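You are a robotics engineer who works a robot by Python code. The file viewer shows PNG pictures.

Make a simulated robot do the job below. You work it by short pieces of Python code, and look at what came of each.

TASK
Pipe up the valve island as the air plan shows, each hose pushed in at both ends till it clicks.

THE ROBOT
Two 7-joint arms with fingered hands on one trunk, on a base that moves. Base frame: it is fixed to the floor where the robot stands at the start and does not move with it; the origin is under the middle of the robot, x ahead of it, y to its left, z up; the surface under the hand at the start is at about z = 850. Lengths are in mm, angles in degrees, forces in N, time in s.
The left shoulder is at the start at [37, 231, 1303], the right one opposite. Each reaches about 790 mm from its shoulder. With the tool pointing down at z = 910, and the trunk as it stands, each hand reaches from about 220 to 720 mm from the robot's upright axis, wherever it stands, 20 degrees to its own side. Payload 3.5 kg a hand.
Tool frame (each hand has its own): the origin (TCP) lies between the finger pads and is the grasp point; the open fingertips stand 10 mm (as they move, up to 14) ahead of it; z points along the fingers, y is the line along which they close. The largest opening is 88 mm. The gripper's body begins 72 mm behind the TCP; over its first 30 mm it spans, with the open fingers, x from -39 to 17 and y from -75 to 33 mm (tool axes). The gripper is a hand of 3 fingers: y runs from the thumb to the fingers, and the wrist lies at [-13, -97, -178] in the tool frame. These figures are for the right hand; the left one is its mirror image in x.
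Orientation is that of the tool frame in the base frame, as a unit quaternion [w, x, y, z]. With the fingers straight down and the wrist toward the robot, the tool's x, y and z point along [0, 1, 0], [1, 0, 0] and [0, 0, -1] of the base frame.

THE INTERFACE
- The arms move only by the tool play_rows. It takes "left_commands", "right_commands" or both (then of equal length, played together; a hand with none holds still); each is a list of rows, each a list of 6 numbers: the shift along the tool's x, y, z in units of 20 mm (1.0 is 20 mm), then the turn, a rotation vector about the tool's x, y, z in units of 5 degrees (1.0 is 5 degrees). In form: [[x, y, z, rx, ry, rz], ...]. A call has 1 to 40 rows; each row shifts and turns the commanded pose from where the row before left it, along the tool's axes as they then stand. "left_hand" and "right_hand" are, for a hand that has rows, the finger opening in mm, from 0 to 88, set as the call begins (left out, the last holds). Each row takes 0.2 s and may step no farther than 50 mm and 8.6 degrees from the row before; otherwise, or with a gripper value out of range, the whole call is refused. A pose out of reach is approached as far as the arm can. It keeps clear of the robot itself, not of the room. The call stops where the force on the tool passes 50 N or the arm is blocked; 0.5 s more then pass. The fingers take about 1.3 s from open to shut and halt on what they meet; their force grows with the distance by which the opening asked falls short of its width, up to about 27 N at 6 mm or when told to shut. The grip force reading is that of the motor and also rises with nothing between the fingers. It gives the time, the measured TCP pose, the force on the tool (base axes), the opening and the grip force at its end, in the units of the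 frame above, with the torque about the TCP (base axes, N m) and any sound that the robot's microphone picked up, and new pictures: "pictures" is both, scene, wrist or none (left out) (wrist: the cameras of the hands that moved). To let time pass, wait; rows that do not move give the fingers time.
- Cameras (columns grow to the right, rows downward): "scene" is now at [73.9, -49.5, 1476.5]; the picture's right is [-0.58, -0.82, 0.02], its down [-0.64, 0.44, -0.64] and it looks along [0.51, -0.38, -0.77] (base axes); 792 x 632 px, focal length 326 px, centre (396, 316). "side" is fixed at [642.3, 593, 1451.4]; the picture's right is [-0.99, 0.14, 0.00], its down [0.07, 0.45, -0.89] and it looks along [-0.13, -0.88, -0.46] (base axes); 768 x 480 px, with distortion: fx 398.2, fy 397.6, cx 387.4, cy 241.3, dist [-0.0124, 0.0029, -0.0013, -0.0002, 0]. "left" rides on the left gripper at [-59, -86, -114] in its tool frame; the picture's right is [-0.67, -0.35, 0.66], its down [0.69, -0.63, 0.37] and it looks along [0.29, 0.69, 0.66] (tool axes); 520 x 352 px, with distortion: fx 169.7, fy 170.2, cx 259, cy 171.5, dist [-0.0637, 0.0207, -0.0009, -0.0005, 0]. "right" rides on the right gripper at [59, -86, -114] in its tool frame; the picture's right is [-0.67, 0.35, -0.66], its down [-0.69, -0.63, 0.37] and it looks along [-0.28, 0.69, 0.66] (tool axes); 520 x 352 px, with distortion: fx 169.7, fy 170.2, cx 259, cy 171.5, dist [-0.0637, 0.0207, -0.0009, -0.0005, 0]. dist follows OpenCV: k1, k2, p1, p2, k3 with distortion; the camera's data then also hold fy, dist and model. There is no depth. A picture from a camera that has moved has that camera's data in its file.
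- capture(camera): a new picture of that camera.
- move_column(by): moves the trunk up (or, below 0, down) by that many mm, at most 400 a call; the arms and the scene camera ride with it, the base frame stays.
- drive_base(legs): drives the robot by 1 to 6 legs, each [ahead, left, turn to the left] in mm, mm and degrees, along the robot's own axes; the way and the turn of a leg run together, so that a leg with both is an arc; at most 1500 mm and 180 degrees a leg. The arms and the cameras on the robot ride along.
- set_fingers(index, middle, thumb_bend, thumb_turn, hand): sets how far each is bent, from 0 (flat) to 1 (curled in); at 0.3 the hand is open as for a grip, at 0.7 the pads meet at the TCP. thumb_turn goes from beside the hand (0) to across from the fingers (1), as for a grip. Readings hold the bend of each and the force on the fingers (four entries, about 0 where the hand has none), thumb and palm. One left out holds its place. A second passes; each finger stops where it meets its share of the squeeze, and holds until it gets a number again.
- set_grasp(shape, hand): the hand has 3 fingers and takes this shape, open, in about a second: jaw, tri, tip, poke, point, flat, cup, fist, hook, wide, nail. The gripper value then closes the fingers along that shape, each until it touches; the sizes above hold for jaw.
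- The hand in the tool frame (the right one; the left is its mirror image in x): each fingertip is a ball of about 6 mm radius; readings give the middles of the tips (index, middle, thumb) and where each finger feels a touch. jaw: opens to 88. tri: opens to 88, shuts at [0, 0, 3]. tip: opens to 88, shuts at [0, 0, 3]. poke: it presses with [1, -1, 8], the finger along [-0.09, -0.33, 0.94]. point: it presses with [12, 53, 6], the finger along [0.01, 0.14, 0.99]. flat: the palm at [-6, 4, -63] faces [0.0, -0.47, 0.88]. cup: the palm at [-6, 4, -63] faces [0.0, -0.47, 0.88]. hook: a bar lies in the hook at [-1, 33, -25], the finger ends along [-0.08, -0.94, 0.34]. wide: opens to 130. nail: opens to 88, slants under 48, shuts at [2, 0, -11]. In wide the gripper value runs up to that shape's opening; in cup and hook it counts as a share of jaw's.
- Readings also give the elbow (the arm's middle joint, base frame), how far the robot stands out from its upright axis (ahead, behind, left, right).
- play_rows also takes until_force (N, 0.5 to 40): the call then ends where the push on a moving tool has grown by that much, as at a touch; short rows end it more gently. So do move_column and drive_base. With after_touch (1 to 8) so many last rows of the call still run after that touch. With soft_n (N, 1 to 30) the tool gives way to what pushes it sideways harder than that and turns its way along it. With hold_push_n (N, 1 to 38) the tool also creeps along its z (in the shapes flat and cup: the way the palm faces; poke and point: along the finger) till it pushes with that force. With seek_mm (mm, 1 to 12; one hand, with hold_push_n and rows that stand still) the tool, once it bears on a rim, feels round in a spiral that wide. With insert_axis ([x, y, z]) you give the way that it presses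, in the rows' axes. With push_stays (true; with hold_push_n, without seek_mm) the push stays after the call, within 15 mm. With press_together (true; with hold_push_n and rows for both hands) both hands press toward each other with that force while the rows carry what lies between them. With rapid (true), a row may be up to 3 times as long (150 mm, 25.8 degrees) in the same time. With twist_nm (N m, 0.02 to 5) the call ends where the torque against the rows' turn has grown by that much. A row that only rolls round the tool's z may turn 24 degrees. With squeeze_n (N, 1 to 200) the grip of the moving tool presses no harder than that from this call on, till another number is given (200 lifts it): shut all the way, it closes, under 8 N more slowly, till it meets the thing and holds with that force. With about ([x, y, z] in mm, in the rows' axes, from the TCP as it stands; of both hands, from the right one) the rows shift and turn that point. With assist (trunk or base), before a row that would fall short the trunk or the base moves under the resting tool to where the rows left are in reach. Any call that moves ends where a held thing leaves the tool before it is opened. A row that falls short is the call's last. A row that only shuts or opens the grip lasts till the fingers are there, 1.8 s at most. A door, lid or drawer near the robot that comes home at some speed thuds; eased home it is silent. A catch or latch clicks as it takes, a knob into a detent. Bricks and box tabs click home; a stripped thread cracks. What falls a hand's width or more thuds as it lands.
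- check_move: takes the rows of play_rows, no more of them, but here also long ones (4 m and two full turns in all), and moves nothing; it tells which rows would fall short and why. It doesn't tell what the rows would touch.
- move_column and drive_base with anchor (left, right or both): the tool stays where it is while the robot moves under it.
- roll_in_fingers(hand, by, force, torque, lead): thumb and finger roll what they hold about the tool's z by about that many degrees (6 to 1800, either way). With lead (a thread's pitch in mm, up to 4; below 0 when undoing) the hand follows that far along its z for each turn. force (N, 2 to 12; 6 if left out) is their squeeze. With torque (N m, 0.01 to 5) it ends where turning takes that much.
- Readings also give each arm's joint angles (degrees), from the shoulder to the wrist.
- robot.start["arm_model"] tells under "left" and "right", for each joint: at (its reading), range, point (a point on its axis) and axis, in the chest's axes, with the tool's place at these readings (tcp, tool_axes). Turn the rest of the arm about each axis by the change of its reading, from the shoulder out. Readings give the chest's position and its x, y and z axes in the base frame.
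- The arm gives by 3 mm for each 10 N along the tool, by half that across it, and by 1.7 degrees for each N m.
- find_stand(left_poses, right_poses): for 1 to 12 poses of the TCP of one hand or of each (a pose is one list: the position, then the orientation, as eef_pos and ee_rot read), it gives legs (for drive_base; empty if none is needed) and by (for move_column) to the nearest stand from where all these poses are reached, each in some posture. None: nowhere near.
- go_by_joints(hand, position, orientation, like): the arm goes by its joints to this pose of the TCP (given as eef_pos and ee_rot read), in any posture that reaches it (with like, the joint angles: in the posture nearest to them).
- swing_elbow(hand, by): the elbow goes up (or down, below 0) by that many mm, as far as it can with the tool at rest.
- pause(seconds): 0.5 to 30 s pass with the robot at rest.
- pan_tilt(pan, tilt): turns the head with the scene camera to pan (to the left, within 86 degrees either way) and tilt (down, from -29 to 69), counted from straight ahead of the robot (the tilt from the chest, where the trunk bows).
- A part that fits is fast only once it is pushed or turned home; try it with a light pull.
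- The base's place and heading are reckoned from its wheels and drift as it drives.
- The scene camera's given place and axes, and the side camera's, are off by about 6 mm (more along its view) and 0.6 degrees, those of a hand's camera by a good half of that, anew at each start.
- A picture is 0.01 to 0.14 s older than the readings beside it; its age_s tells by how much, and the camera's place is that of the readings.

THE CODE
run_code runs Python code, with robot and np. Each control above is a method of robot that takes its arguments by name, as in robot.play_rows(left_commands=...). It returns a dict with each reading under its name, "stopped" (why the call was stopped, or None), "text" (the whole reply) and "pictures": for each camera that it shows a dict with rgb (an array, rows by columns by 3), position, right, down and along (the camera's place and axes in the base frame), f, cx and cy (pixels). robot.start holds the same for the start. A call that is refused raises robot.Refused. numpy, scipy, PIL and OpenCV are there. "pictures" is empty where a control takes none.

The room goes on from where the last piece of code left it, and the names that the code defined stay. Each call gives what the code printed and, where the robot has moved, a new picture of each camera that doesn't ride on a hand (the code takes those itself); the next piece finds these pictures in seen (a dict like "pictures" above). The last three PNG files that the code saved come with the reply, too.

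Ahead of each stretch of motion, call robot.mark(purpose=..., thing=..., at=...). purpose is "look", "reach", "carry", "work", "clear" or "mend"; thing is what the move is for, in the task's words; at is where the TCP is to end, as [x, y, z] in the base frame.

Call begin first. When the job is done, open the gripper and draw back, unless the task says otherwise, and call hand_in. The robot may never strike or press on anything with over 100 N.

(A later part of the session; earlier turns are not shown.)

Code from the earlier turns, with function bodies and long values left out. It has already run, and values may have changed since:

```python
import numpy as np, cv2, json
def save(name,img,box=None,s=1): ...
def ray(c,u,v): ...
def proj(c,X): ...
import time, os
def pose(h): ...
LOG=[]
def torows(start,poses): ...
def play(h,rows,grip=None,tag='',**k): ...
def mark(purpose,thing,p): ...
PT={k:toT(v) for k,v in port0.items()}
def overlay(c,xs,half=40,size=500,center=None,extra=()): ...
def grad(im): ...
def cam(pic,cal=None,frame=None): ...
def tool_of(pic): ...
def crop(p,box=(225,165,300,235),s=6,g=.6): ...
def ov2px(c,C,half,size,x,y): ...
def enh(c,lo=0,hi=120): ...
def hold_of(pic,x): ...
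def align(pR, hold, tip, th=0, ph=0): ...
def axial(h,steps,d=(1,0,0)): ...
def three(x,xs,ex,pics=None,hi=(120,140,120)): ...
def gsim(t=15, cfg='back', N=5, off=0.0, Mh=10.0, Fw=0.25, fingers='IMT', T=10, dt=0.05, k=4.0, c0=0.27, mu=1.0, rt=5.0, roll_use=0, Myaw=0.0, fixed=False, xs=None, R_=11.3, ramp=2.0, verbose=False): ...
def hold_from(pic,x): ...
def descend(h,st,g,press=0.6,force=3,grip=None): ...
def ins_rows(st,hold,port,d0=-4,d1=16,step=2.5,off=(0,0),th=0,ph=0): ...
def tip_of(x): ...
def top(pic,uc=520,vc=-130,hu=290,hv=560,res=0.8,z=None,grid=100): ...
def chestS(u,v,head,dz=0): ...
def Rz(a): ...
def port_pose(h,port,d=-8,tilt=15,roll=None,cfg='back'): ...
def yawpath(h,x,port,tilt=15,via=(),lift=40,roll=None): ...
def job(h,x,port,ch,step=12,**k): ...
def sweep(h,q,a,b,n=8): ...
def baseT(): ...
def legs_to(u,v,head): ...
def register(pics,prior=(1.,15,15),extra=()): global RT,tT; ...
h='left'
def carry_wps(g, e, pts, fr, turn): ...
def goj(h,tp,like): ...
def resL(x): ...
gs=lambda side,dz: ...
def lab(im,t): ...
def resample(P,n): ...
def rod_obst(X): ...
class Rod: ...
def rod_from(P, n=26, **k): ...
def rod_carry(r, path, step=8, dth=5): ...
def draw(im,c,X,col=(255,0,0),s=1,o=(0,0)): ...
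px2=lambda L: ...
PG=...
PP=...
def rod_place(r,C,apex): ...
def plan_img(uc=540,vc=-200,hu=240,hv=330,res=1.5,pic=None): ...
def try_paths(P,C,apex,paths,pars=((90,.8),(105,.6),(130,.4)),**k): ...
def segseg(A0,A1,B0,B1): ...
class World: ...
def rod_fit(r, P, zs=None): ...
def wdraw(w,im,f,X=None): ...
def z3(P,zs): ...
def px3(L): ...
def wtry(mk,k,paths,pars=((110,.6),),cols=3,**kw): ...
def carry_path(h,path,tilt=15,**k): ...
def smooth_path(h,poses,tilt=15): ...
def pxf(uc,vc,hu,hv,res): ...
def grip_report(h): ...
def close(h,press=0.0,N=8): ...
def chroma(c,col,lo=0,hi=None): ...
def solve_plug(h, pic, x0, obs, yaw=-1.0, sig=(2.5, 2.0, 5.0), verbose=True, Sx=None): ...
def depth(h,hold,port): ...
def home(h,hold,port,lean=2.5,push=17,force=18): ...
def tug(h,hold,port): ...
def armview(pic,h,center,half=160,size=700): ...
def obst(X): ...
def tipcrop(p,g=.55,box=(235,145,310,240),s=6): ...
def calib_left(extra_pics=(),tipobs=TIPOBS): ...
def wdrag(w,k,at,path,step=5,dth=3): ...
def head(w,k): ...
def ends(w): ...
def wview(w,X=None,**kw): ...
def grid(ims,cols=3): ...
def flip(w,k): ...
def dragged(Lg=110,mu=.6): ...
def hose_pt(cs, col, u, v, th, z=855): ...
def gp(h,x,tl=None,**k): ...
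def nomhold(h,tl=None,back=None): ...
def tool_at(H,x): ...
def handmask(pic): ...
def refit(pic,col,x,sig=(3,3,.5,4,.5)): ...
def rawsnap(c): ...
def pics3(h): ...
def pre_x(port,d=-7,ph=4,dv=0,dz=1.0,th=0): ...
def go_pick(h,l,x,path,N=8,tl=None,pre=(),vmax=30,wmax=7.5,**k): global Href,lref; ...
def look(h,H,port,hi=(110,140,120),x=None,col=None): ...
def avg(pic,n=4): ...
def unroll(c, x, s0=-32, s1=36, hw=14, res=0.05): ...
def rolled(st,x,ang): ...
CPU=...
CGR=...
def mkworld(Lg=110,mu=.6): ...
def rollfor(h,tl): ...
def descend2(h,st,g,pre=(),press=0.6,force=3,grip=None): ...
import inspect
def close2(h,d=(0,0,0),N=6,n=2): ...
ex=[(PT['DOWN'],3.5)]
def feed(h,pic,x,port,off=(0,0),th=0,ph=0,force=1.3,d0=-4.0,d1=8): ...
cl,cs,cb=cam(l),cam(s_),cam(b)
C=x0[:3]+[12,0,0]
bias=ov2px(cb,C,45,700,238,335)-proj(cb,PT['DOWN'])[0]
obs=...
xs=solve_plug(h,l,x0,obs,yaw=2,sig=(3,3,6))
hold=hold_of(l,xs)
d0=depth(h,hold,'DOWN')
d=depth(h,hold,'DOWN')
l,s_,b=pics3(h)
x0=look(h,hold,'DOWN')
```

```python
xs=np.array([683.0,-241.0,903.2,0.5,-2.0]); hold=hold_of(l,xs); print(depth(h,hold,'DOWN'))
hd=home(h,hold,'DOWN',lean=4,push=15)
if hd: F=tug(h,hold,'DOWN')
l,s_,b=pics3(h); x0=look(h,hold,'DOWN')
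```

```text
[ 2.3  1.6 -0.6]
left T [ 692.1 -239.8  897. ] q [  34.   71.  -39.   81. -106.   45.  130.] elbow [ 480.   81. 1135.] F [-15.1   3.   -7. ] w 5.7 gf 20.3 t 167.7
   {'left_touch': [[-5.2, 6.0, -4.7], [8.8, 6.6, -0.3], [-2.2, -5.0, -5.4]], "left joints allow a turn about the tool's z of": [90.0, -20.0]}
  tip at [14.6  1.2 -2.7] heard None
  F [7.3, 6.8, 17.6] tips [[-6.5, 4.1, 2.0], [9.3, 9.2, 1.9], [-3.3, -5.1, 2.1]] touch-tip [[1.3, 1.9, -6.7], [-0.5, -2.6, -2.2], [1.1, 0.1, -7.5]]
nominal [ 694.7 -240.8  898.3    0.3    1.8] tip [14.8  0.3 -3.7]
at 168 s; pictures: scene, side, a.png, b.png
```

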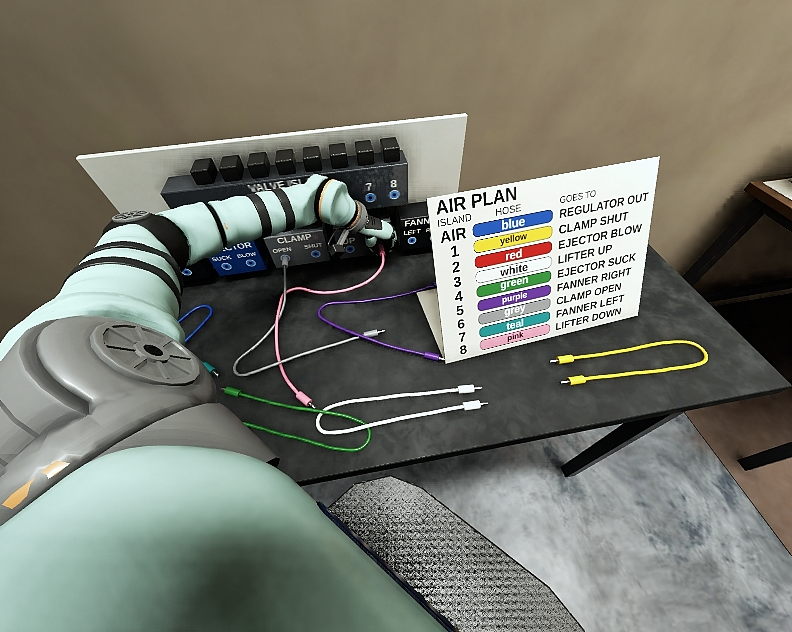

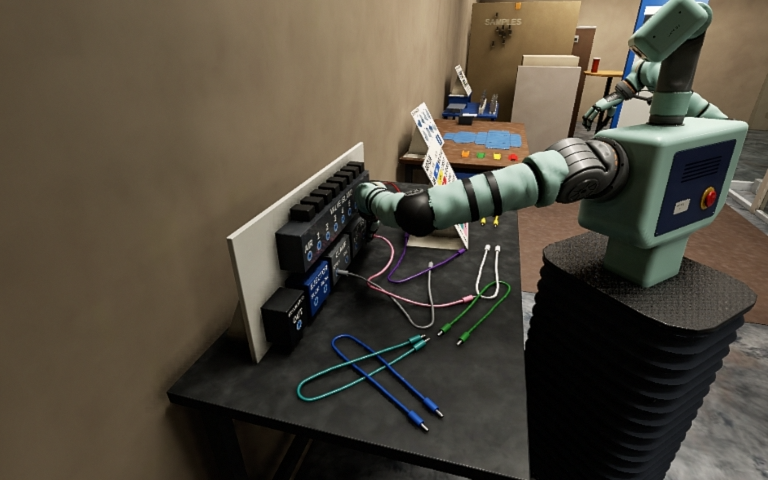

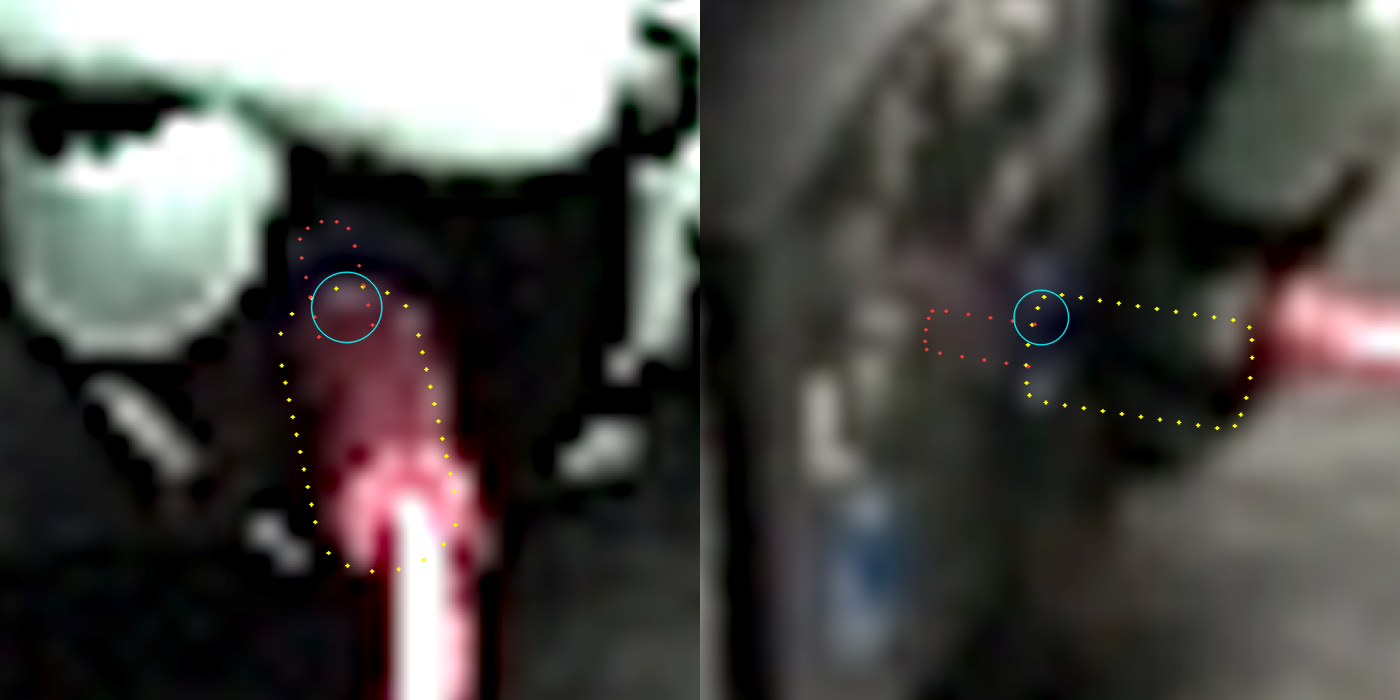

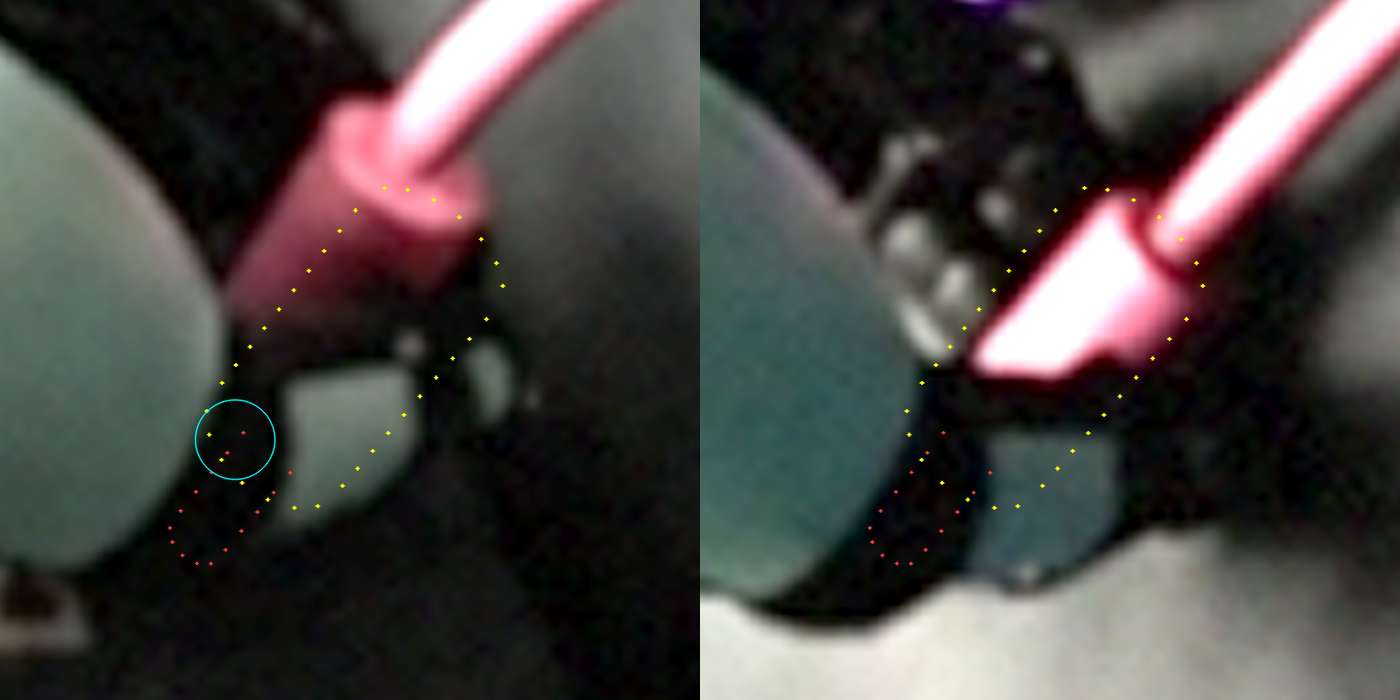

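```python
print(len(LOG), type(LOG[-1]), list(LOG[-1].keys()) if isinstance(LOG[-1],dict) else LOG[-1])
for i,e in enumerate(LOG):
    s=e if isinstance(e,dict) else e[-1]
    if isinstance(s,dict) and s.get('heard'): print(i,s.get('t'),s.get('heard'))
```

```text
17.6, 0.0], 'left_fingertips': [[-6.5, 4.1, 2.0], [9.3, 9.2, 1.9], [-3.3, -5.1, 2.1]], 'left_joint angles': [34.1, 71.4, -39.4, 81.2, -105.9, 45.0, 129.8], 'left_elbow': [472.6, -121.1, 1135.0], 'right_eef_pos': [-231.5, -629.2, 1180.0], 'right_ee_rot': [0.121, 0.705, 0.692, -0.1], 'right_ft_force': [0.0, 0.6, -0.2], 'right_moment': [-0.02, -0.01, 0.0], 'right_gripper_width': 28.7, 'right_grip_force': 0.1, 'right_shape': 'jaw', 'right_bend': [0.56, 0.56, 0.57, 1.0], 'right_finger forces': [0.0, 0.0, 0.0, 0.0, 0.0, 0.0], 'right_fingertips': [[5.1, 21.2, 4.1], [-9.3, 20.9, 3.1], [0.3, -22.6, 2.8]], 'right_joint angles': [24.8, 81.3, 14.1, 117.1, 136.0, -97.6, -6.0], 'right_elbow': [-517.1, -432.8, 1192.0], 'trunk travel left (down, up)': [-290.0, 165.0], 'robot x, y, heading': [-60.8, -139.0, -70.2], 'stands out': [579.0, 259.0, 570.0, 603.0], 'chest position': [-60.9, -136.6, 1213.8], 'chest axes': [[0.3412, -0.9371, -0.0739], [0.9397, 0.3421, 0.0006], [0.0247, -0.0697, 0.9973]], 'head pan, tilt': [36.1, 49.0], 'pictures': {'scene': {'position': array([  73.9,  -49.5, 1476.5]), 'right': array([-0.6, -0.8,  0. ]), 'down': array([-0.6,  0.4, -0.6]), 'along': array([ 0.5, -0.4, -0.8]), 'f': 325.5, 'cx': 396.0, 'cy': 316.0, 'age_s': 0.021, 'rgb': array([[[ 55,  79,  75],
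        [ 52,  76,  71],
        [ 51,  75,  70],
        ...,
        [157, 144, 116],
        [158, 145, 117],
        [158, 145, 117]],

       [[ 55,  80,  75],
        [ 52,  78,  72],
        [ 51,  75,  70],
        ...,
        [160, 146, 118],
        [157, 144, 116],
        [157, 144, 116]],

       [[ 56,  82,  76],
        [ 53,  79,  72],
        [ 50,  75,  69],
        ...,
        [157, 143, 116],
        [156, 143, 116],
        [156, 143, 116]],

       ...,

       [[  6,   9,   7],
        [  9,  11,   9],
        [  9,  11,   9],
        ...,
        [206, 230, 226],
        [205, 230, 226],
        [204, 229, 226]],

       [[  9,  11,   9],
        [  8,   9,   8],
        [ 10,  11,   9],
        ...,
        [204, 229, 224],
        [203, 229, 225],
        [202, 228, 225]],

       [[  7,   8,   8],
        [  7,   8,   8],
        [  9,   9,   9],
        ...,
        [204, 230, 224],
        [204, 229, 225],
        [204, 228, 225]]], shape=(632, 792, 3), dtype=uint8)}, 'right': {'position': array([ 183.2, -337.1, 1095.8]), 'right': array([ 0.3, -0.7,  0.7]), 'down': array([-0.6, -0.7, -0.4]), 'along': array([ 0.7, -0.3, -0.7]), 'f': 169.7, 'cx': 259.0, 'cy': 171.5, 'fy': 170.2, 'dist': array([-0.1,  0. , -0. , -0. ,  0. ]), 'model': 'radial', 'age_s': 0.032, 'rgb': array([[[ 57,  57,  53],
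        [ 55,  56,  52],
        [ 54,  55,  51],
        ...,
        [119, 105,  84],
        [119, 105,  84],
        [118, 104,  84]],

       [[ 56,  57,  54],
        [ 56,  58,  53],
        [ 56,  57,  53],
        ...,
        [119, 105,  83],
        [119, 106,  84],
        [120, 107,  86]],

       [[ 58,  59,  55],
        [ 57,  58,  54],
        [ 57,  58,  54],
        ...,
        [119, 106,  84],
        [119, 106,  84],
        [120, 107,  85]],

       ...,

       [[ 63,  64,  60],
        [ 63,  63,  60],
        [ 63,  62,  59],
        ...,
        [ 21,  20,  18],
        [ 20,  18,  16],
        [ 20,  17,  15]],

       [[ 63,  64,  60],
        [ 63,  64,  60],
        [ 63,  63,  59],
        ...,
        [ 20,  19,  18],
        [ 20,  18,  17],
        [ 21,  19,  16]],

       [[ 63,  65,  60],
        [ 63,  63,  59],
        [ 62,  61,  58],
        ...,
        [ 19,  19,  18],
        [ 20,  19,  17],
        [ 21,  19,  16]]], shape=(352, 520, 3), dtype=uint8)}, 'left': {'position': array([ 319.4,  -92.3, 1409.5]), 'right': array([-0.3, -0.7, -0.7]), 'down': array([-0.6,  0.7, -0.4]), 'along': array([ 0.7,  0.3, -0.7]), 'f': 169.7, 'cx': 259.0, 'cy': 171.5, 'fy': 170.2, 'dist': array([-0.1,  0. , -0. , -0. ,  0. ]), 'model': 'radial', 'age_s': 0.041, 'rgb': array([[[ 72,  63,  47],
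        [ 72,  64,  48],
        [ 71,  63,  48],
        ...,
        [131, 154, 171],
        [111, 133, 149],
        [107, 125, 138]],

       [[ 71,  62,  46],
        [ 72,  63,  48],
        [ 71,  63,  48],
        ...,
        [110, 139, 161],
        [110, 133, 149],
        [117, 133, 143]],

       [[ 72,  62,  47],
        [ 71,  63,  47],
        [ 72,  63,  47],
        ...,
        [100, 131, 157],
        [116, 136, 151],
        [121, 133, 140]],

       ...,

       [[  3,   3,   2],
        [  2,   2,   2],
        [  2,   2,   2],
        ...,
        [  1,   0,   1],
        [  1,   1,   2],
        [  1,   0,   2]],

       [[  3,   2,   2],
        [  2,   2,   2],
        [  0,   1,   1],
        ...,
        [  2,   2,   2],
        [  1,   1,   1],
        [  1,   1,   1]],

       [[  2,   0,   0],
        [  2,   1,   1],
        [  1,   1,   1],
        ...,
        [  2,   1,   2],
        [  2,   2,   1],
        [  2,   2,   0]]], shape=(352, 520, 3), dtype=uint8)}, 'side': {'position': array([ 642.3,  593. , 1451.4]), 'right': array([-1. ,  0.1,  0. ]), 'down': array([ 0.1,  0.5, -0.9]), 'along': array([-0.1, -0.9, -0.5]), 'f': 398.2, 'cx': 387.4, 'cy': 241.3, 'fy': 397.6, 'dist': array([-0.,  0., -0., -0.,  0.]), 'model': 'radial', 'age_s': 0.096, 'rgb': array([[[ 87,  76,  58],
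        [ 88,  76,  59],
        [ 87,  75,  57],
        ...,
        [  2,   3,   3],
        [  2,   2,   2],
        [  4,   2,   4]],

       [[ 87,  75,  56],
        [ 88,  76,  58],
        [ 87,  75,  56],
        ...,
        [  2,   2,   3],
        [  2,   2,   2],
        [  1,   1,   2]],

       [[ 87,  75,  56],
        [ 87,  74,  56],
        [ 87,  75,  57],
        ...,
        [  1,   1,   2],
        [  2,   3,   3],
        [  1,   2,   2]],

       ...,

       [[ 76,  65,  48],
        [ 77,  65,  49],
        [ 77,  65,  49],
        ...,
        [109, 110, 108],
        [ 98,  99,  97],
        [ 93,  94,  92]],

       [[ 77,  66,  50],
        [ 79,  68,  51],
        [ 78,  66,  49],
        ...,
        [124, 124, 120],
        [121, 120, 117],
        [115, 115, 112]],

       [[ 77,  68,  50],
        [ 77,  66,  49],
        [ 79,  67,  50],
        ...,
        [128, 127, 121],
        [128, 125, 121],
        [128, 126, 122]]], shape=(480, 768, 3), dtype=uint8)}}, 'arm_model': {'left': {'at': [121.03, 39.06, -76.29, 104.55, 120.82, -107.8, 126.76], 'range': [[-66.0, 170.0], [-23.0, 147.0], [-147.0, 147.0], [2.0, 144.0], [-164.0, 164.0], [-164.0, 164.0], [-172.0, 172.0]], 'point': [[38.5, 175.0, 0.9], [55.5, 233.6, 29.6], [127.3, 253.0, 80.9], [300.2, 270.2, 203.7], [322.2, 177.8, 216.8], [318.7, -16.5, 209.4], [353.2, -16.6, 166.5]], 'axis': [[0.0003, -0.9558, -0.294], [-0.5165, -0.2519, 0.8184], [-0.7945, -0.2154, -0.5677], [0.5774, 0.0211, -0.8162], [0.0179, 0.9991, 0.0385], [-0.8542, 0.5178, -0.0474], [-0.6274, 0.0022, 0.7787]], 'slides': [False, False, False, False, False, False, False], 'tcp': [421.3, -29.7, 34.8], 'tool_axes': [[-0.0004, 1.0, -0.0032], [0.9995, 0.0005, 0.0324], [0.0324, -0.0032, -0.9995]]}, 'right': {'at': [-57.05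, 93.75, 20.11, 137.55, 38.59, -41.44, 78.81], 'range': [[-66.0, 170.0], [-23.0, 147.0], [-147.0, 147.0], [2.0, 144.0], [-164.0, 164.0], [-164.0, 164.0], [-172.0, 172.0]], 'point': [[38.5, -171.0, 1.4], [21.8, -235.7, 10.2], [4.1, -323.0, 25.4], [-14.2, -534.0, 44.8], [61.0, -509.0, -9.3], [192.9, -404.0, -106.1], [227.4, -404.1, -149.0]], 'axis': [[-0.0004, -0.9549, 0.297], [-0.5448, 0.2493, 0.8006], [-0.1953, -0.9663, 0.168], [0.5785, 0.0248, 0.8153], [0.6786, 0.5399, -0.498], [0.9754, -0.1675, 0.1432], [0.6268, -0.002, -0.7792]], 'slides': [False, False, False, False, False, False, False], 'tcp': [295.4, -391.8, -280.8], 'tool_axes': [[-0.0002, 1.0, -0.0027], [0.9995, 0.0003, 0.0317], [0.0317, -0.0027, -0.9995]]}}, 'left_touch': [[-5.2, 6.0, -4.7], [8.8, 6.6, -0.3], [-2.2, -5.0, -5.4]], "left joints allow a turn about the tool's z of": [90.0, -20.0]})
37 77.4 snap
46 103.2 thud
at 168 s; pictures: none, as the robot has not moved
```

```python
for i in range(35,40):
    s=LOG[i][-1]; hh='right'
    print(i,s['t'],s['stopped'] and s['stopped'][:30],s.get('heard'),s['right_eef_pos'],s['right_ft_force'],s['right_finger forces'],s['right_fingertips'],s.get('right_touch'))
```

```text
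35 73.2 None None [602.4, -288.2, 903.2] [0.1, 0.0, 0.3] [3.7, 2.8, 0.0, 0.0, 6.1, 0.0] [[4.6, 9.6, 3.1], [-9.5, 8.9, 3.8], [0.0, -12.9, 2.1]] [[4.0, 5.1, 2.4], [-9.2, 4.5, 3.7], [-0.5, -9.3, 3.1]]
36 75.3 stopped in row 8 (right hand): None [616.1, -292.5, 907.1] [-1.3, 0.5, -1.0] [3.2, 3.0, 0.0, 0.0, 6.1, 0.0] [[5.5, 10.1, 3.2], [-9.5, 8.9, 3.8], [0.0, -12.9, 2.1]] [[5.5, 5.9, 3.2], [-9.2, 5.0, 2.8], [0.1, -7.2, 3.4]]
37 77.4 None snap [628.2, -296.2, 905.7] [-13.6, 6.2, 0.6] [12.8, 11.8, 0.0, 0.0, 21.4, 0.0] [[5.4, 9.2, 3.7], [-7.6, 10.4, 4.1], [3.5, -11.6, 2.9]] [[6.1, 5.9, 2.8], [-9.7, 6.4, 5.4], [1.8, -7.5, 3.2]]
38 78.9 None None [623.6, -295.1, 903.9] [3.1, -2.2, 0.1] [10.4, 8.3, 0.0, 0.1, 18.5, 0.1] [[7.0, 7.5, 3.8], [-10.6, 9.0, 4.4], [-1.4, -12.2, 3.0]] [[5.5, 5.2, 2.7], [-10.3, 4.8, 4.0], [-1.1, -8.0, 1.9]]
39 83.2 None None [399.0, -330.1, 1180.7] [0.3, 0.2, 0.5] [0.1, 0.0, 0.1, 0.0, 0.1, 0.0] [[5.1, 21.2, 4.1], [-9.3, 20.9, 3.1], [0.3, -22.6, 2.8]] None
at 168 s; pictures: none, as the robot has not moved
```

```python
cl,cs,cb=cam(l),cam(s_),cam(b); C=x0[:3]+[12,0,0]
def tri(obs):
    A=np.zeros((3,3)); B=np.zeros(3)
    for c,p in obs:
        r=ray(c,*p); r=r/np.linalg.norm(r); M=np.eye(3)-np.outer(r,r); A+=M; B+=M@c['position']
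    return np.linalg.solve(A,B)
rear=tri([(cl,ov2px(cl,x0[:3],30,700,405,163)),(cs,ov2px(cs,C,35,700,410,515))]); print('rear',rear.round(1),'depth',rear[0]+41-708.1)
st=pose(h); print(st[1].round(2))
# wanted: sleeve middle 5 ahead of the thumb, level with the tips
Cs=np.array([rear[0]+13,-241.3,902.6]); tgt=Cs-st[1]@np.array([5,-0.8,3.3]); print(tgt.round(1),(tgt-st[0]).round(1))
```

```text
rear [ 674.1 -242.6  904.7] depth 7.036936178240467
[[ 1.   0.1  0.3]
 [ 0.1 -1.   0. ]
 [ 0.3  0.  -1. ]]
[ 681.5 -242.4  904.4] [-10.6  -2.6   7.4]
at 168 s; pictures: none, as the robot has not moved
```

```python
mark('mend','pink hose',tgt)
d=tgt-st[0]+[0,1.0,-0.3]
rows=[[0]*6]*2+torows(st,[(st[0]+d*f,st[1]) for f in (.35,.75,1)])
r=play(h,rows,grip=19); grip_report(h)
l,s_,b=pics3(h); xs=np.r_[Cs,0,0]; x0=look(h,hold_of(l,xs),'DOWN')
```

```text
left T [ 684.6 -242.3  905.2] q [  34.   73.  -39.   85. -108.   45.  134.] elbow [ 480.   84. 1142.] F [-0.  -1.  -0.2] w 20.2 gf 0.1 t 171.3
   {"left joints allow a turn about the tool's z of": [270.0, -30.0]}
  F [0.0, 0.1, 0.0] tips [[-5.6, 15.2, 2.6], [8.6, 14.8, 2.7], [0.4, -16.3, 2.0]] touch-tip [None, None, None]
nominal [ 687.1 -241.3  902.6   -0.     0. ] tip [ 7.2 -0.3 -0.2]
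at 171 s; pictures: scene, side, a.png, b.png
```

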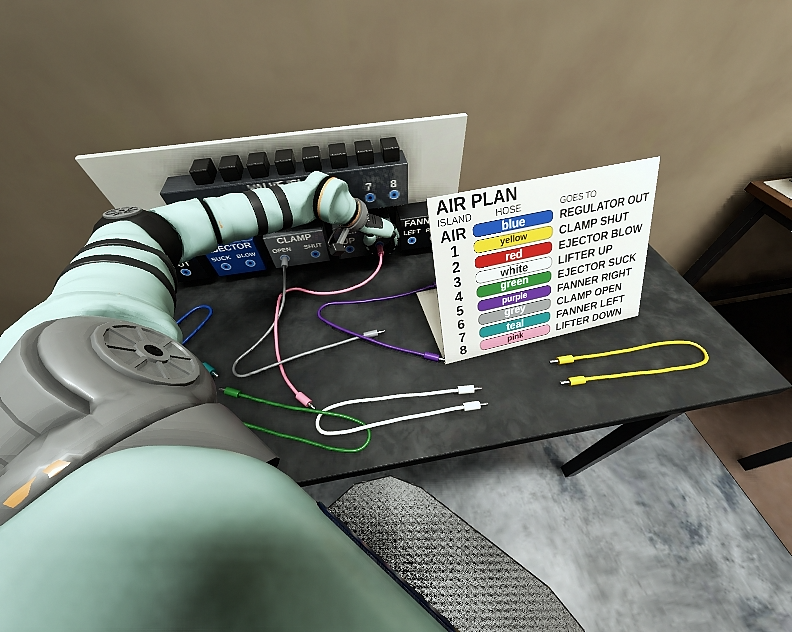

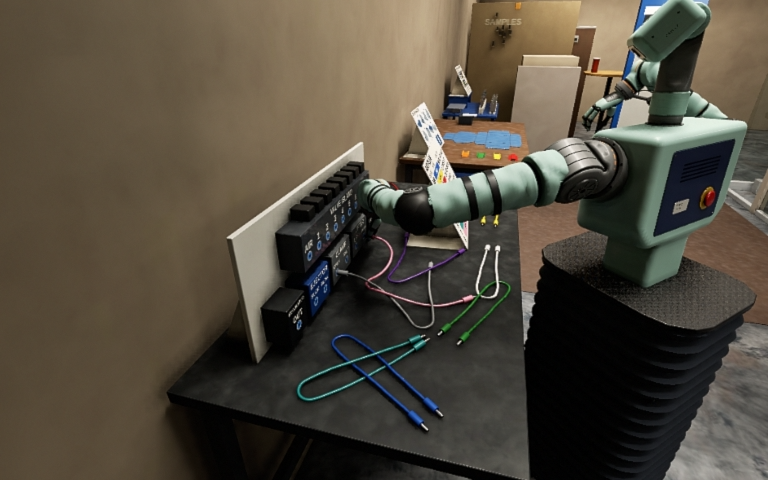

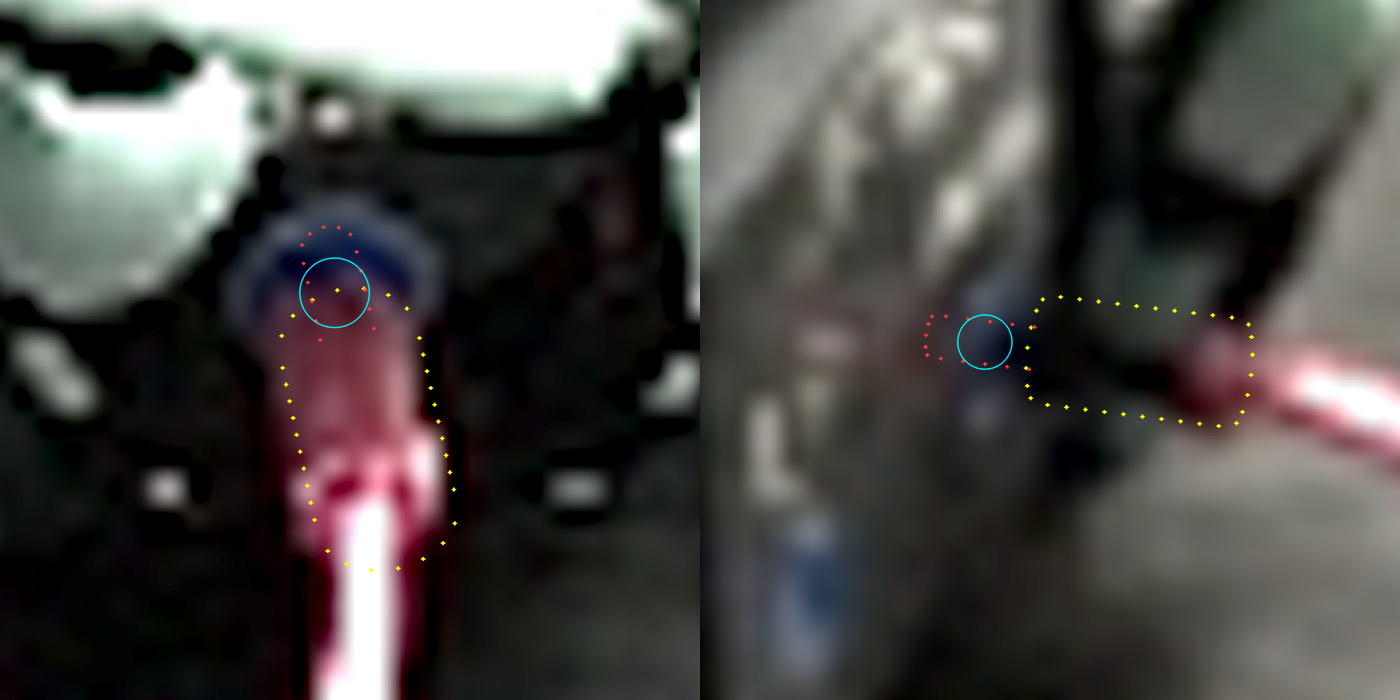

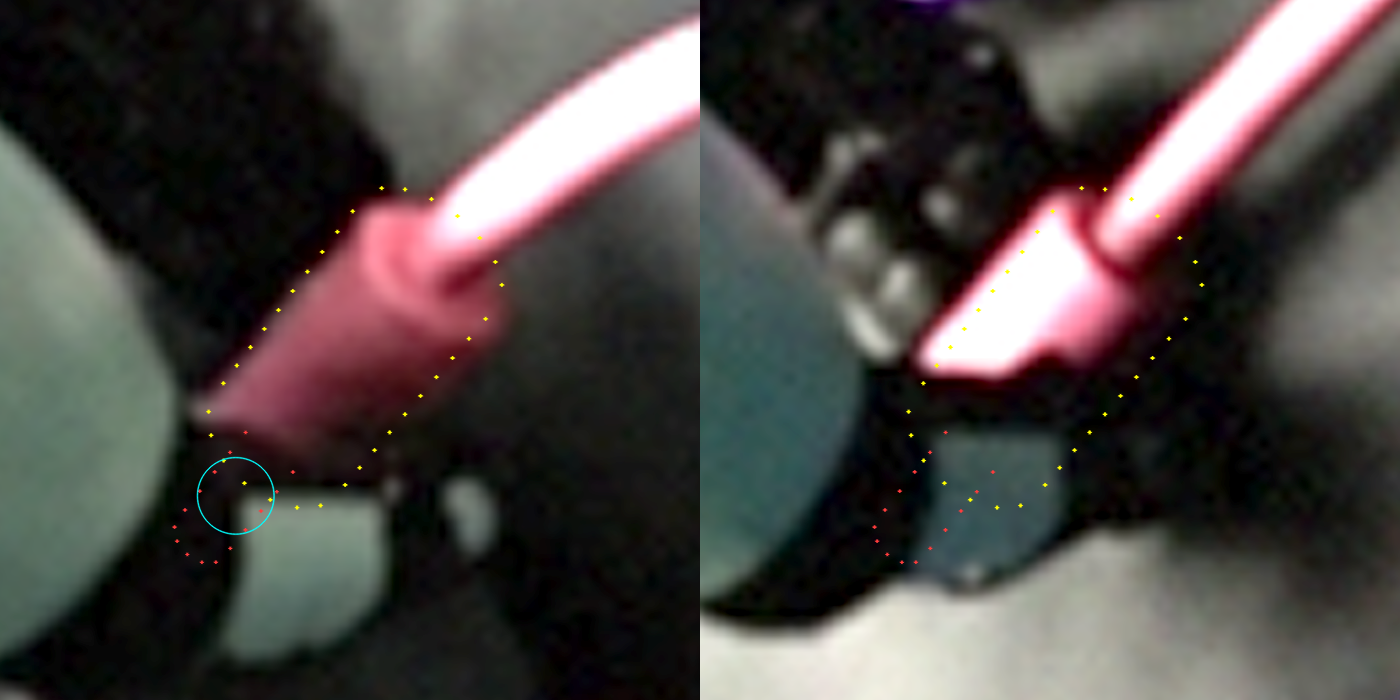

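```python
cl,cs,cb=cam(l),cam(s_),cam(b); C=x0[:3]+[12,0,0]
rear=tri([(cl,ov2px(cl,x0[:3],30,700,432,274)),(cs,ov2px(cs,C,35,700,368,505))]); print('rear',rear.round(1),'depth',rear[0]+41-708.1)
st=tool_of(l); print(st[0].round(1), pose(h)[0].round(1), (st[1].T@(rear+[13,0,.3]-st[0])).round(1))
```

```text
rear [ 675.3 -239.7  902.8] depth 8.193651477037747
[ 686.6 -242.5  904.6] [ 684.6 -242.3  905.2] [ 1.3 -2.8  2. ]
at 171 s; pictures: none, as the robot has not moved
```

```python
mark('work','pink hose into LIFTER DOWN',PT['DOWN']-[14,0,0])
R=pose(h)[1]
rows=[[float(v) for v in R.T@np.array([-2,1.3,0.3])/20]+[0,0,0]]+[[0]*6]*2+axial(h,[2,2,2,2,2,1.5])
r=play(h,rows,grip=0,squeeze_n=18,until_force=19); grip_report(h); hd=r.get('heard'); print('heard',hd)
hold=dict(C=np.array([4,-.8,3.]),a=R.T@np.array([1.,0,0]))
if hd: F=tug(h,hold,'DOWN')
l,s_,b=pics3(h); xs=np.r_[PT['DOWN']+[-13,0,0],0,0]; x0=look(h,hold_of(l,xs),'DOWN')
```

```text
left T [ 691.1 -241.6  906.3] q [  35.   72.  -39.   82. -106.   46.  130.] elbow [ 484.   81. 1141.] F [-9.  -0.7 -0.2] w 9.0 gf 17.4 t 173.6
   {'left_touch': [[-4.7, 5.0, 3.8], [9.6, 4.8, 2.1], [-1.6, -9.0, 2.1]], "left joints allow a turn about the tool's z of": [100.0, -20.0], 'heard': 'snap'}
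  F [11.2, 6.2, 16.5] tips [[-5.8, 7.5, 3.4], [9.9, 8.7, 2.7], [-1.2, -12.2, 2.4]] touch-tip [[1.1, -2.5, 0.4], [-0.3, -3.9, -0.6], [-0.4, 3.2, -0.3]]
heard snap
left T [ 688.4 -239.9  906.4] q [  34.   73.  -39.   85. -108.   45.  133.] elbow [ 479.   87. 1143.] F [ 4.1 -2.9  0.4] w 8.8 gf 17.9 t 174.7
   {'left_mean force': [3.07, -3.44, 0.13], 'left_touch': [[-4.8, 5.5, 3.5], [10.2, 6.6, 4.0], [1.6, -8.0, 2.2]], 'right_mean force': [0.05, 0.0, -0.03], "left joints allow a turn about the tool's z of": [270.0, -30.0]}
  pull [ 4.2 -1.9  0.1] tip at [13.2  2.1  1.9] None
  F [10.8, 7.0, 15.8] tips [[-5.8, 7.5, 3.4], [9.9, 8.7, 2.7], [0.9, -11.4, 2.2]] touch-tip [[1.0, -2.0, 0.1], [0.3, -2.1, 1.3], [0.7, 3.4, 0.0]]
nominal [ 694.9 -241.   902.8   -0.     0. ] tip [15.  0.  0.]
at 175 s; pictures: scene, side, a.png, b.png
```

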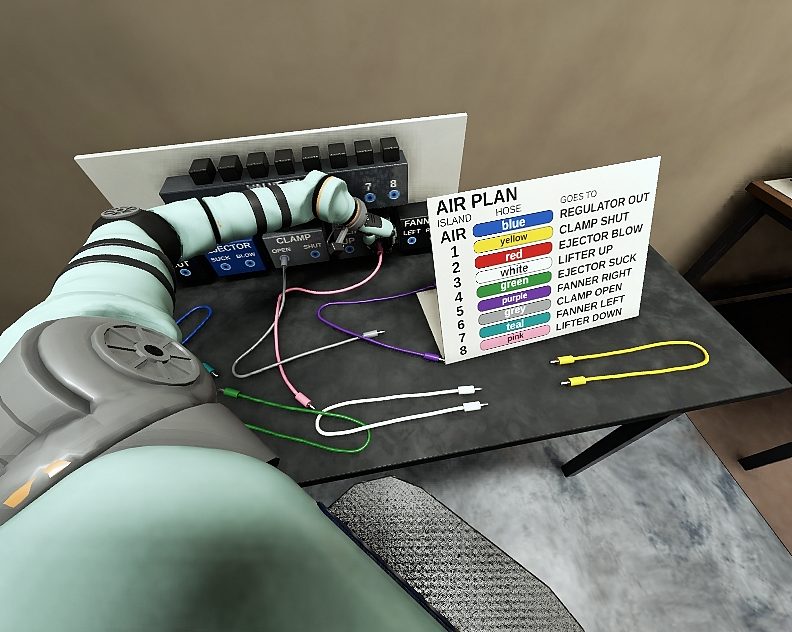

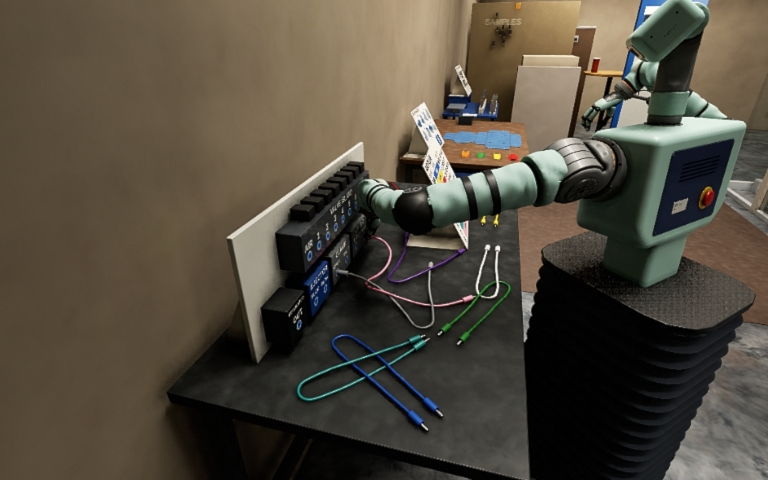

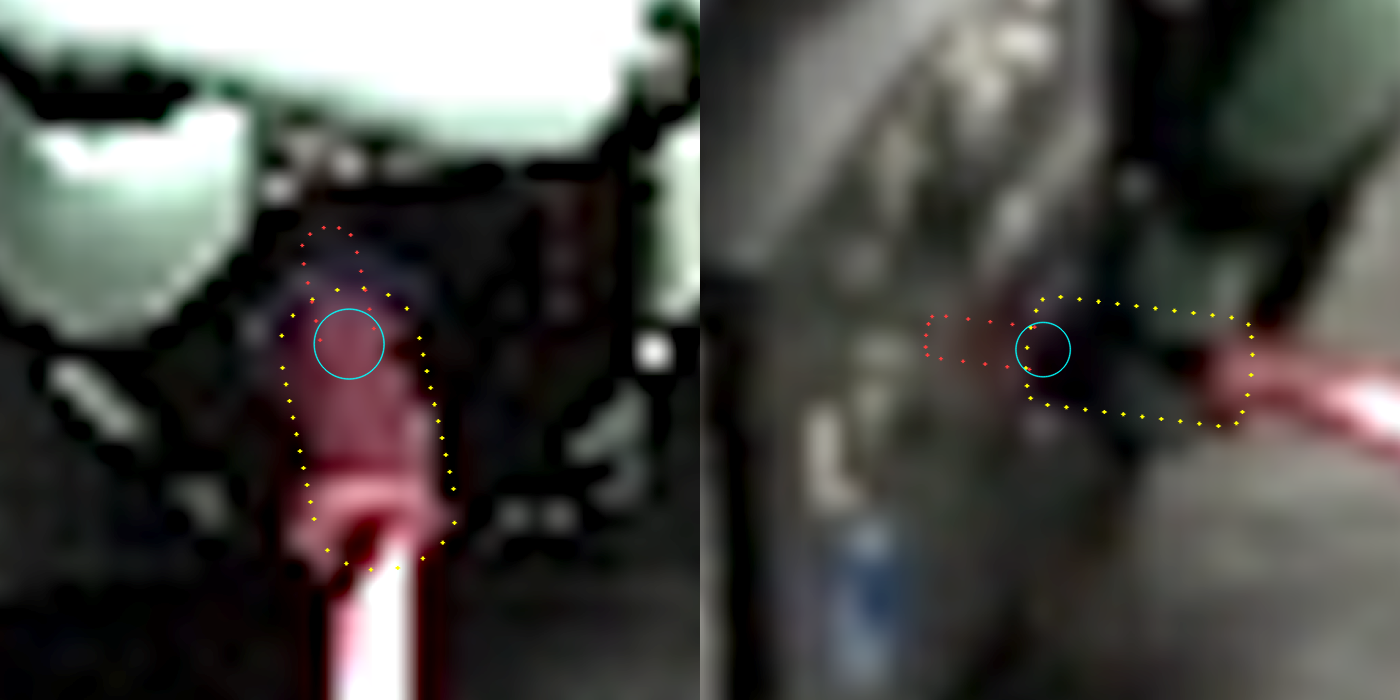

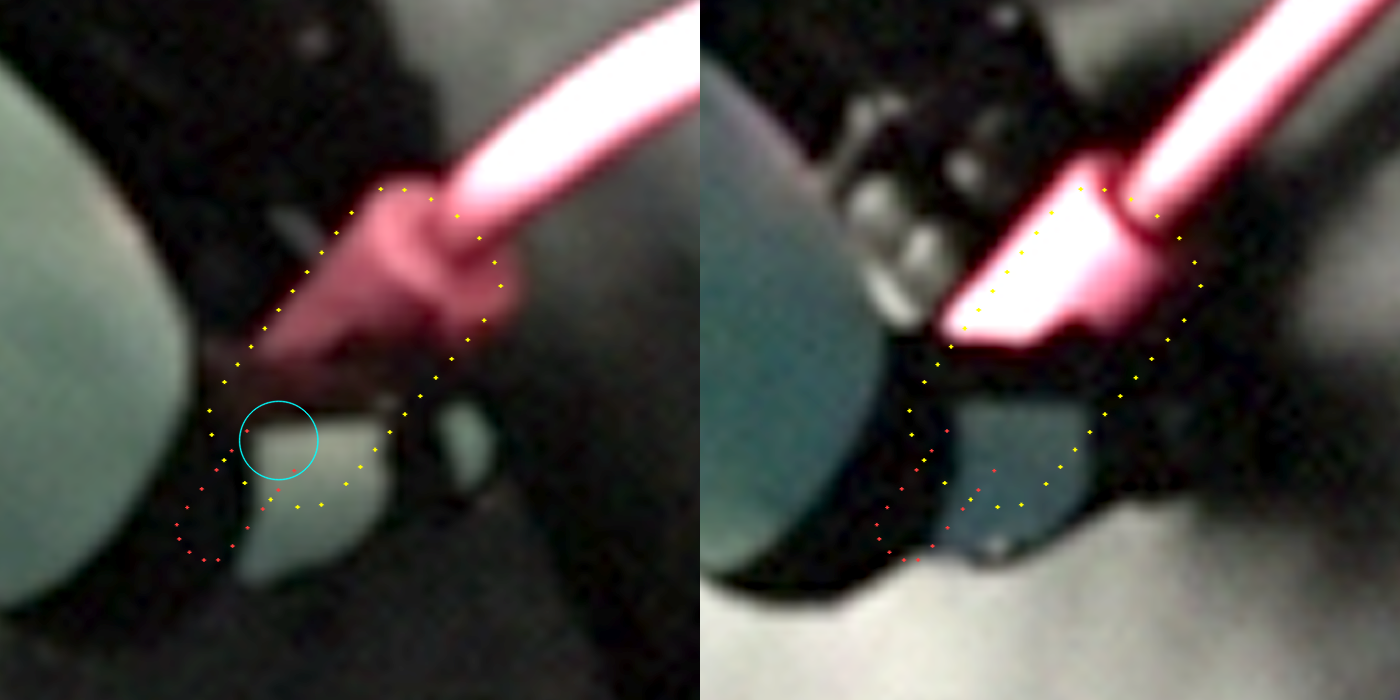

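```python
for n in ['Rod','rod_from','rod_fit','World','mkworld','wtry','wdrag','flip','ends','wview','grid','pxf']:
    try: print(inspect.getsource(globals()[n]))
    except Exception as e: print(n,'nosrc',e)
save('b.png',top(s_,520,-130,290,420,0.7))
```

```text
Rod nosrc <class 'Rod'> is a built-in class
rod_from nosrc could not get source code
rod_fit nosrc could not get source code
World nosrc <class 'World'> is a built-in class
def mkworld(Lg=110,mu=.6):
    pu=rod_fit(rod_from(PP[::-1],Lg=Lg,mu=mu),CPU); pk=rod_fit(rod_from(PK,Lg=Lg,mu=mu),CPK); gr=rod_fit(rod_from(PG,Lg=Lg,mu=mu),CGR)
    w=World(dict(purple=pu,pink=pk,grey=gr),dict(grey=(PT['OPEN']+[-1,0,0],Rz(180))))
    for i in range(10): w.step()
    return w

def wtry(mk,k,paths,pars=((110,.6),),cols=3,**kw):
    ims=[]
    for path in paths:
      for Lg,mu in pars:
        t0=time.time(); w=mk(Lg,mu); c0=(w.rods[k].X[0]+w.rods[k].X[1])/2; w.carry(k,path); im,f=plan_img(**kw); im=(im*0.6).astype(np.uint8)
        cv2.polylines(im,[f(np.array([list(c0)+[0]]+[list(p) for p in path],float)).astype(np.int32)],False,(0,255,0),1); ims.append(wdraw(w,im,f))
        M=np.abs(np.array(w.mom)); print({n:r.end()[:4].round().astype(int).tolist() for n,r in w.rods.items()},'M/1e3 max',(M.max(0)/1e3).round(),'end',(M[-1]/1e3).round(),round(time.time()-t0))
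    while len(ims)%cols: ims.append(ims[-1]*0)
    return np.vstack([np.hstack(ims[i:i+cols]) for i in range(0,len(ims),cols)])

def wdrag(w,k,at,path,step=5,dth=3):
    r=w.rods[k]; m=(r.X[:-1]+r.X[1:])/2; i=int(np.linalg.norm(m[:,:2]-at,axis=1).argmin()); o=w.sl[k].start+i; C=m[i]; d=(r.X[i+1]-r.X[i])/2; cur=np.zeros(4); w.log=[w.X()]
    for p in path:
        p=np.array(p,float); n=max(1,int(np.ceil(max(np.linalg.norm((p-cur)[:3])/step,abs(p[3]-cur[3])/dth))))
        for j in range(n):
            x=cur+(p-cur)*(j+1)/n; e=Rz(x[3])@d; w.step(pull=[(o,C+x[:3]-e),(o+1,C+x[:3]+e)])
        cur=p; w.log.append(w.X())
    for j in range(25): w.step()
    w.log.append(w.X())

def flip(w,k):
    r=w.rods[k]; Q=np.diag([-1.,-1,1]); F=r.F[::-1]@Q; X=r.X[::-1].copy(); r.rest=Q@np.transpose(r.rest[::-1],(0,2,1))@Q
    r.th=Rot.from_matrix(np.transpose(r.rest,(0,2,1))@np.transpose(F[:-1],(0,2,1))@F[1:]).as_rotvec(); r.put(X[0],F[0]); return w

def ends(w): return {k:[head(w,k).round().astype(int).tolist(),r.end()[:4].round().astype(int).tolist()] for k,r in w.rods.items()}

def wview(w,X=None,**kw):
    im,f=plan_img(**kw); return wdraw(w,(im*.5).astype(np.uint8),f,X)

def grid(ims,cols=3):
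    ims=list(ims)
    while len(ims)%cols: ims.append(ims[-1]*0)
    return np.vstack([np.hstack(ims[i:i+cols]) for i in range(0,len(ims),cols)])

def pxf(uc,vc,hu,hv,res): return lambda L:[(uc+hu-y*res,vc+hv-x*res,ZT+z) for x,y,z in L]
at 175 s; pictures: b.png
```

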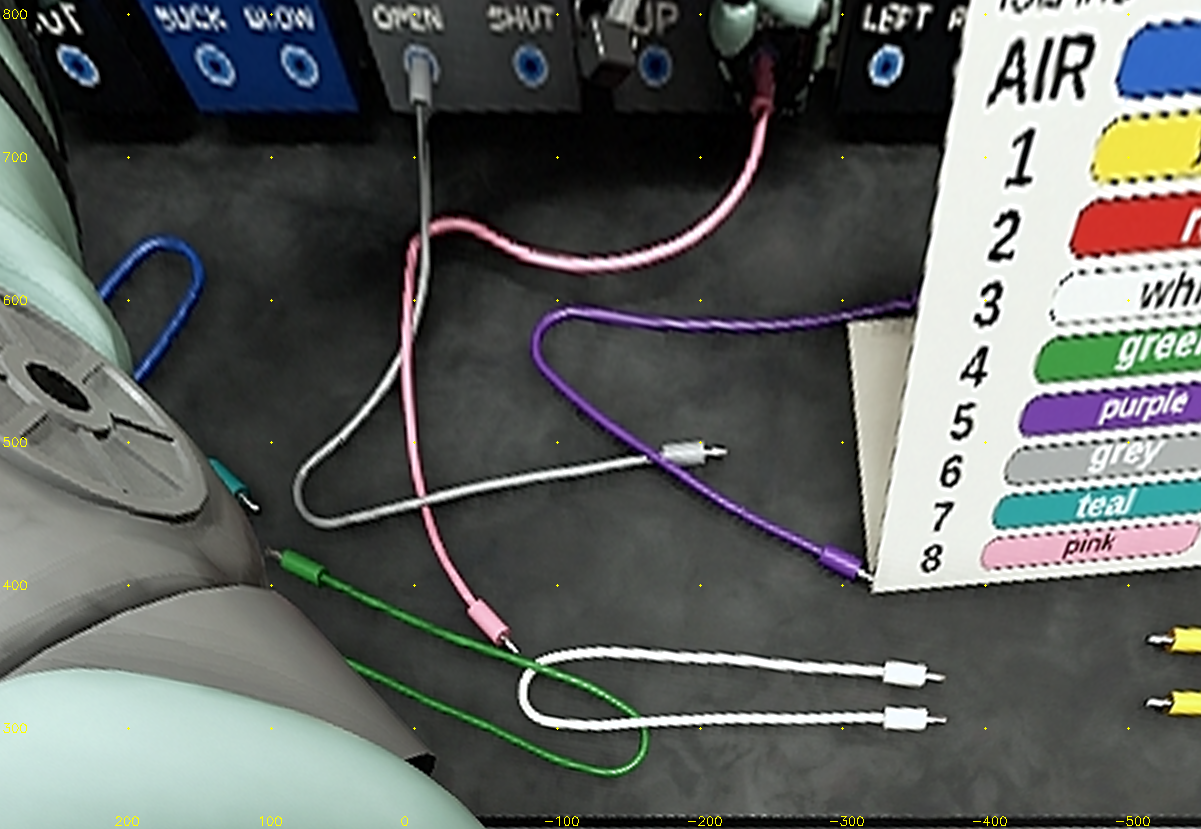

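```python
print(np.round(CPU).tolist()); print(np.round(CGR).tolist())
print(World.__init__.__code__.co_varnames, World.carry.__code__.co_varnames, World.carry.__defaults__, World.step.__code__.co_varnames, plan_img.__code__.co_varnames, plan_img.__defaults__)
def mk2(Lg=110,mu=.6):
    pu=rod_fit(rod_from(PP[::-1],Lg=Lg,mu=mu),CPU); gr=rod_fit(rod_from(PG,Lg=Lg,mu=mu),CGR)
    w=World(dict(purple=pu,grey=gr),dict(grey=(PT['OPEN']+[-1,0,0],Rz(180))))
    for i in range(10): w.step()
    return w
t0=time.time(); w=mk2(); print(ends(w),time.time()-t0)
save('a.png',wview(w,pic=s_))
```

```text
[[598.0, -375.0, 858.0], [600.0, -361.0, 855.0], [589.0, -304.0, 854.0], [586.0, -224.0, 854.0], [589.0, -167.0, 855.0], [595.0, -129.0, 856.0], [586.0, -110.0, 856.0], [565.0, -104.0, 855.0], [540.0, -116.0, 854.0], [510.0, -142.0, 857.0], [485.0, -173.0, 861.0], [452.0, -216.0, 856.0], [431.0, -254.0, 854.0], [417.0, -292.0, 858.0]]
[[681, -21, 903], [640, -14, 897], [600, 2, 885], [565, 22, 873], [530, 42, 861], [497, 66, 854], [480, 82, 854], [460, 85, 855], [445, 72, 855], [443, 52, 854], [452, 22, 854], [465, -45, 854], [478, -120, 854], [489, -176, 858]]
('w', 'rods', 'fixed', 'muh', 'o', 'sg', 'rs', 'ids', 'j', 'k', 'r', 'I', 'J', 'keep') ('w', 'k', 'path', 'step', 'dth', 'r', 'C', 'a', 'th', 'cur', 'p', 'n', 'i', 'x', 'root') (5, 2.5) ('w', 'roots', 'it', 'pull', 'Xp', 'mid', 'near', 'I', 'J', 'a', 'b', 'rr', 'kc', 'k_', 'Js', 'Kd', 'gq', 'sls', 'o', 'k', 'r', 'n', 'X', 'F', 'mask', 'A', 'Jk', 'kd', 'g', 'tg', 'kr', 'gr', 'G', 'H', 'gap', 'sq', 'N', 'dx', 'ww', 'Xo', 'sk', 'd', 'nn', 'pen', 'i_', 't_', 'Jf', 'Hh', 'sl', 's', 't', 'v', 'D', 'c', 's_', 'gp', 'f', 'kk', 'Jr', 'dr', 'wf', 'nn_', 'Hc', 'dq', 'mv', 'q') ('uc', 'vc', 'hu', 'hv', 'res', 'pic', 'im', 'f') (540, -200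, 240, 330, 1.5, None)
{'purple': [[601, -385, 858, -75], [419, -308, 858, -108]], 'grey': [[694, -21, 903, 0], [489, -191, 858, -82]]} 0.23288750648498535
at 175 s; pictures: a.png
```

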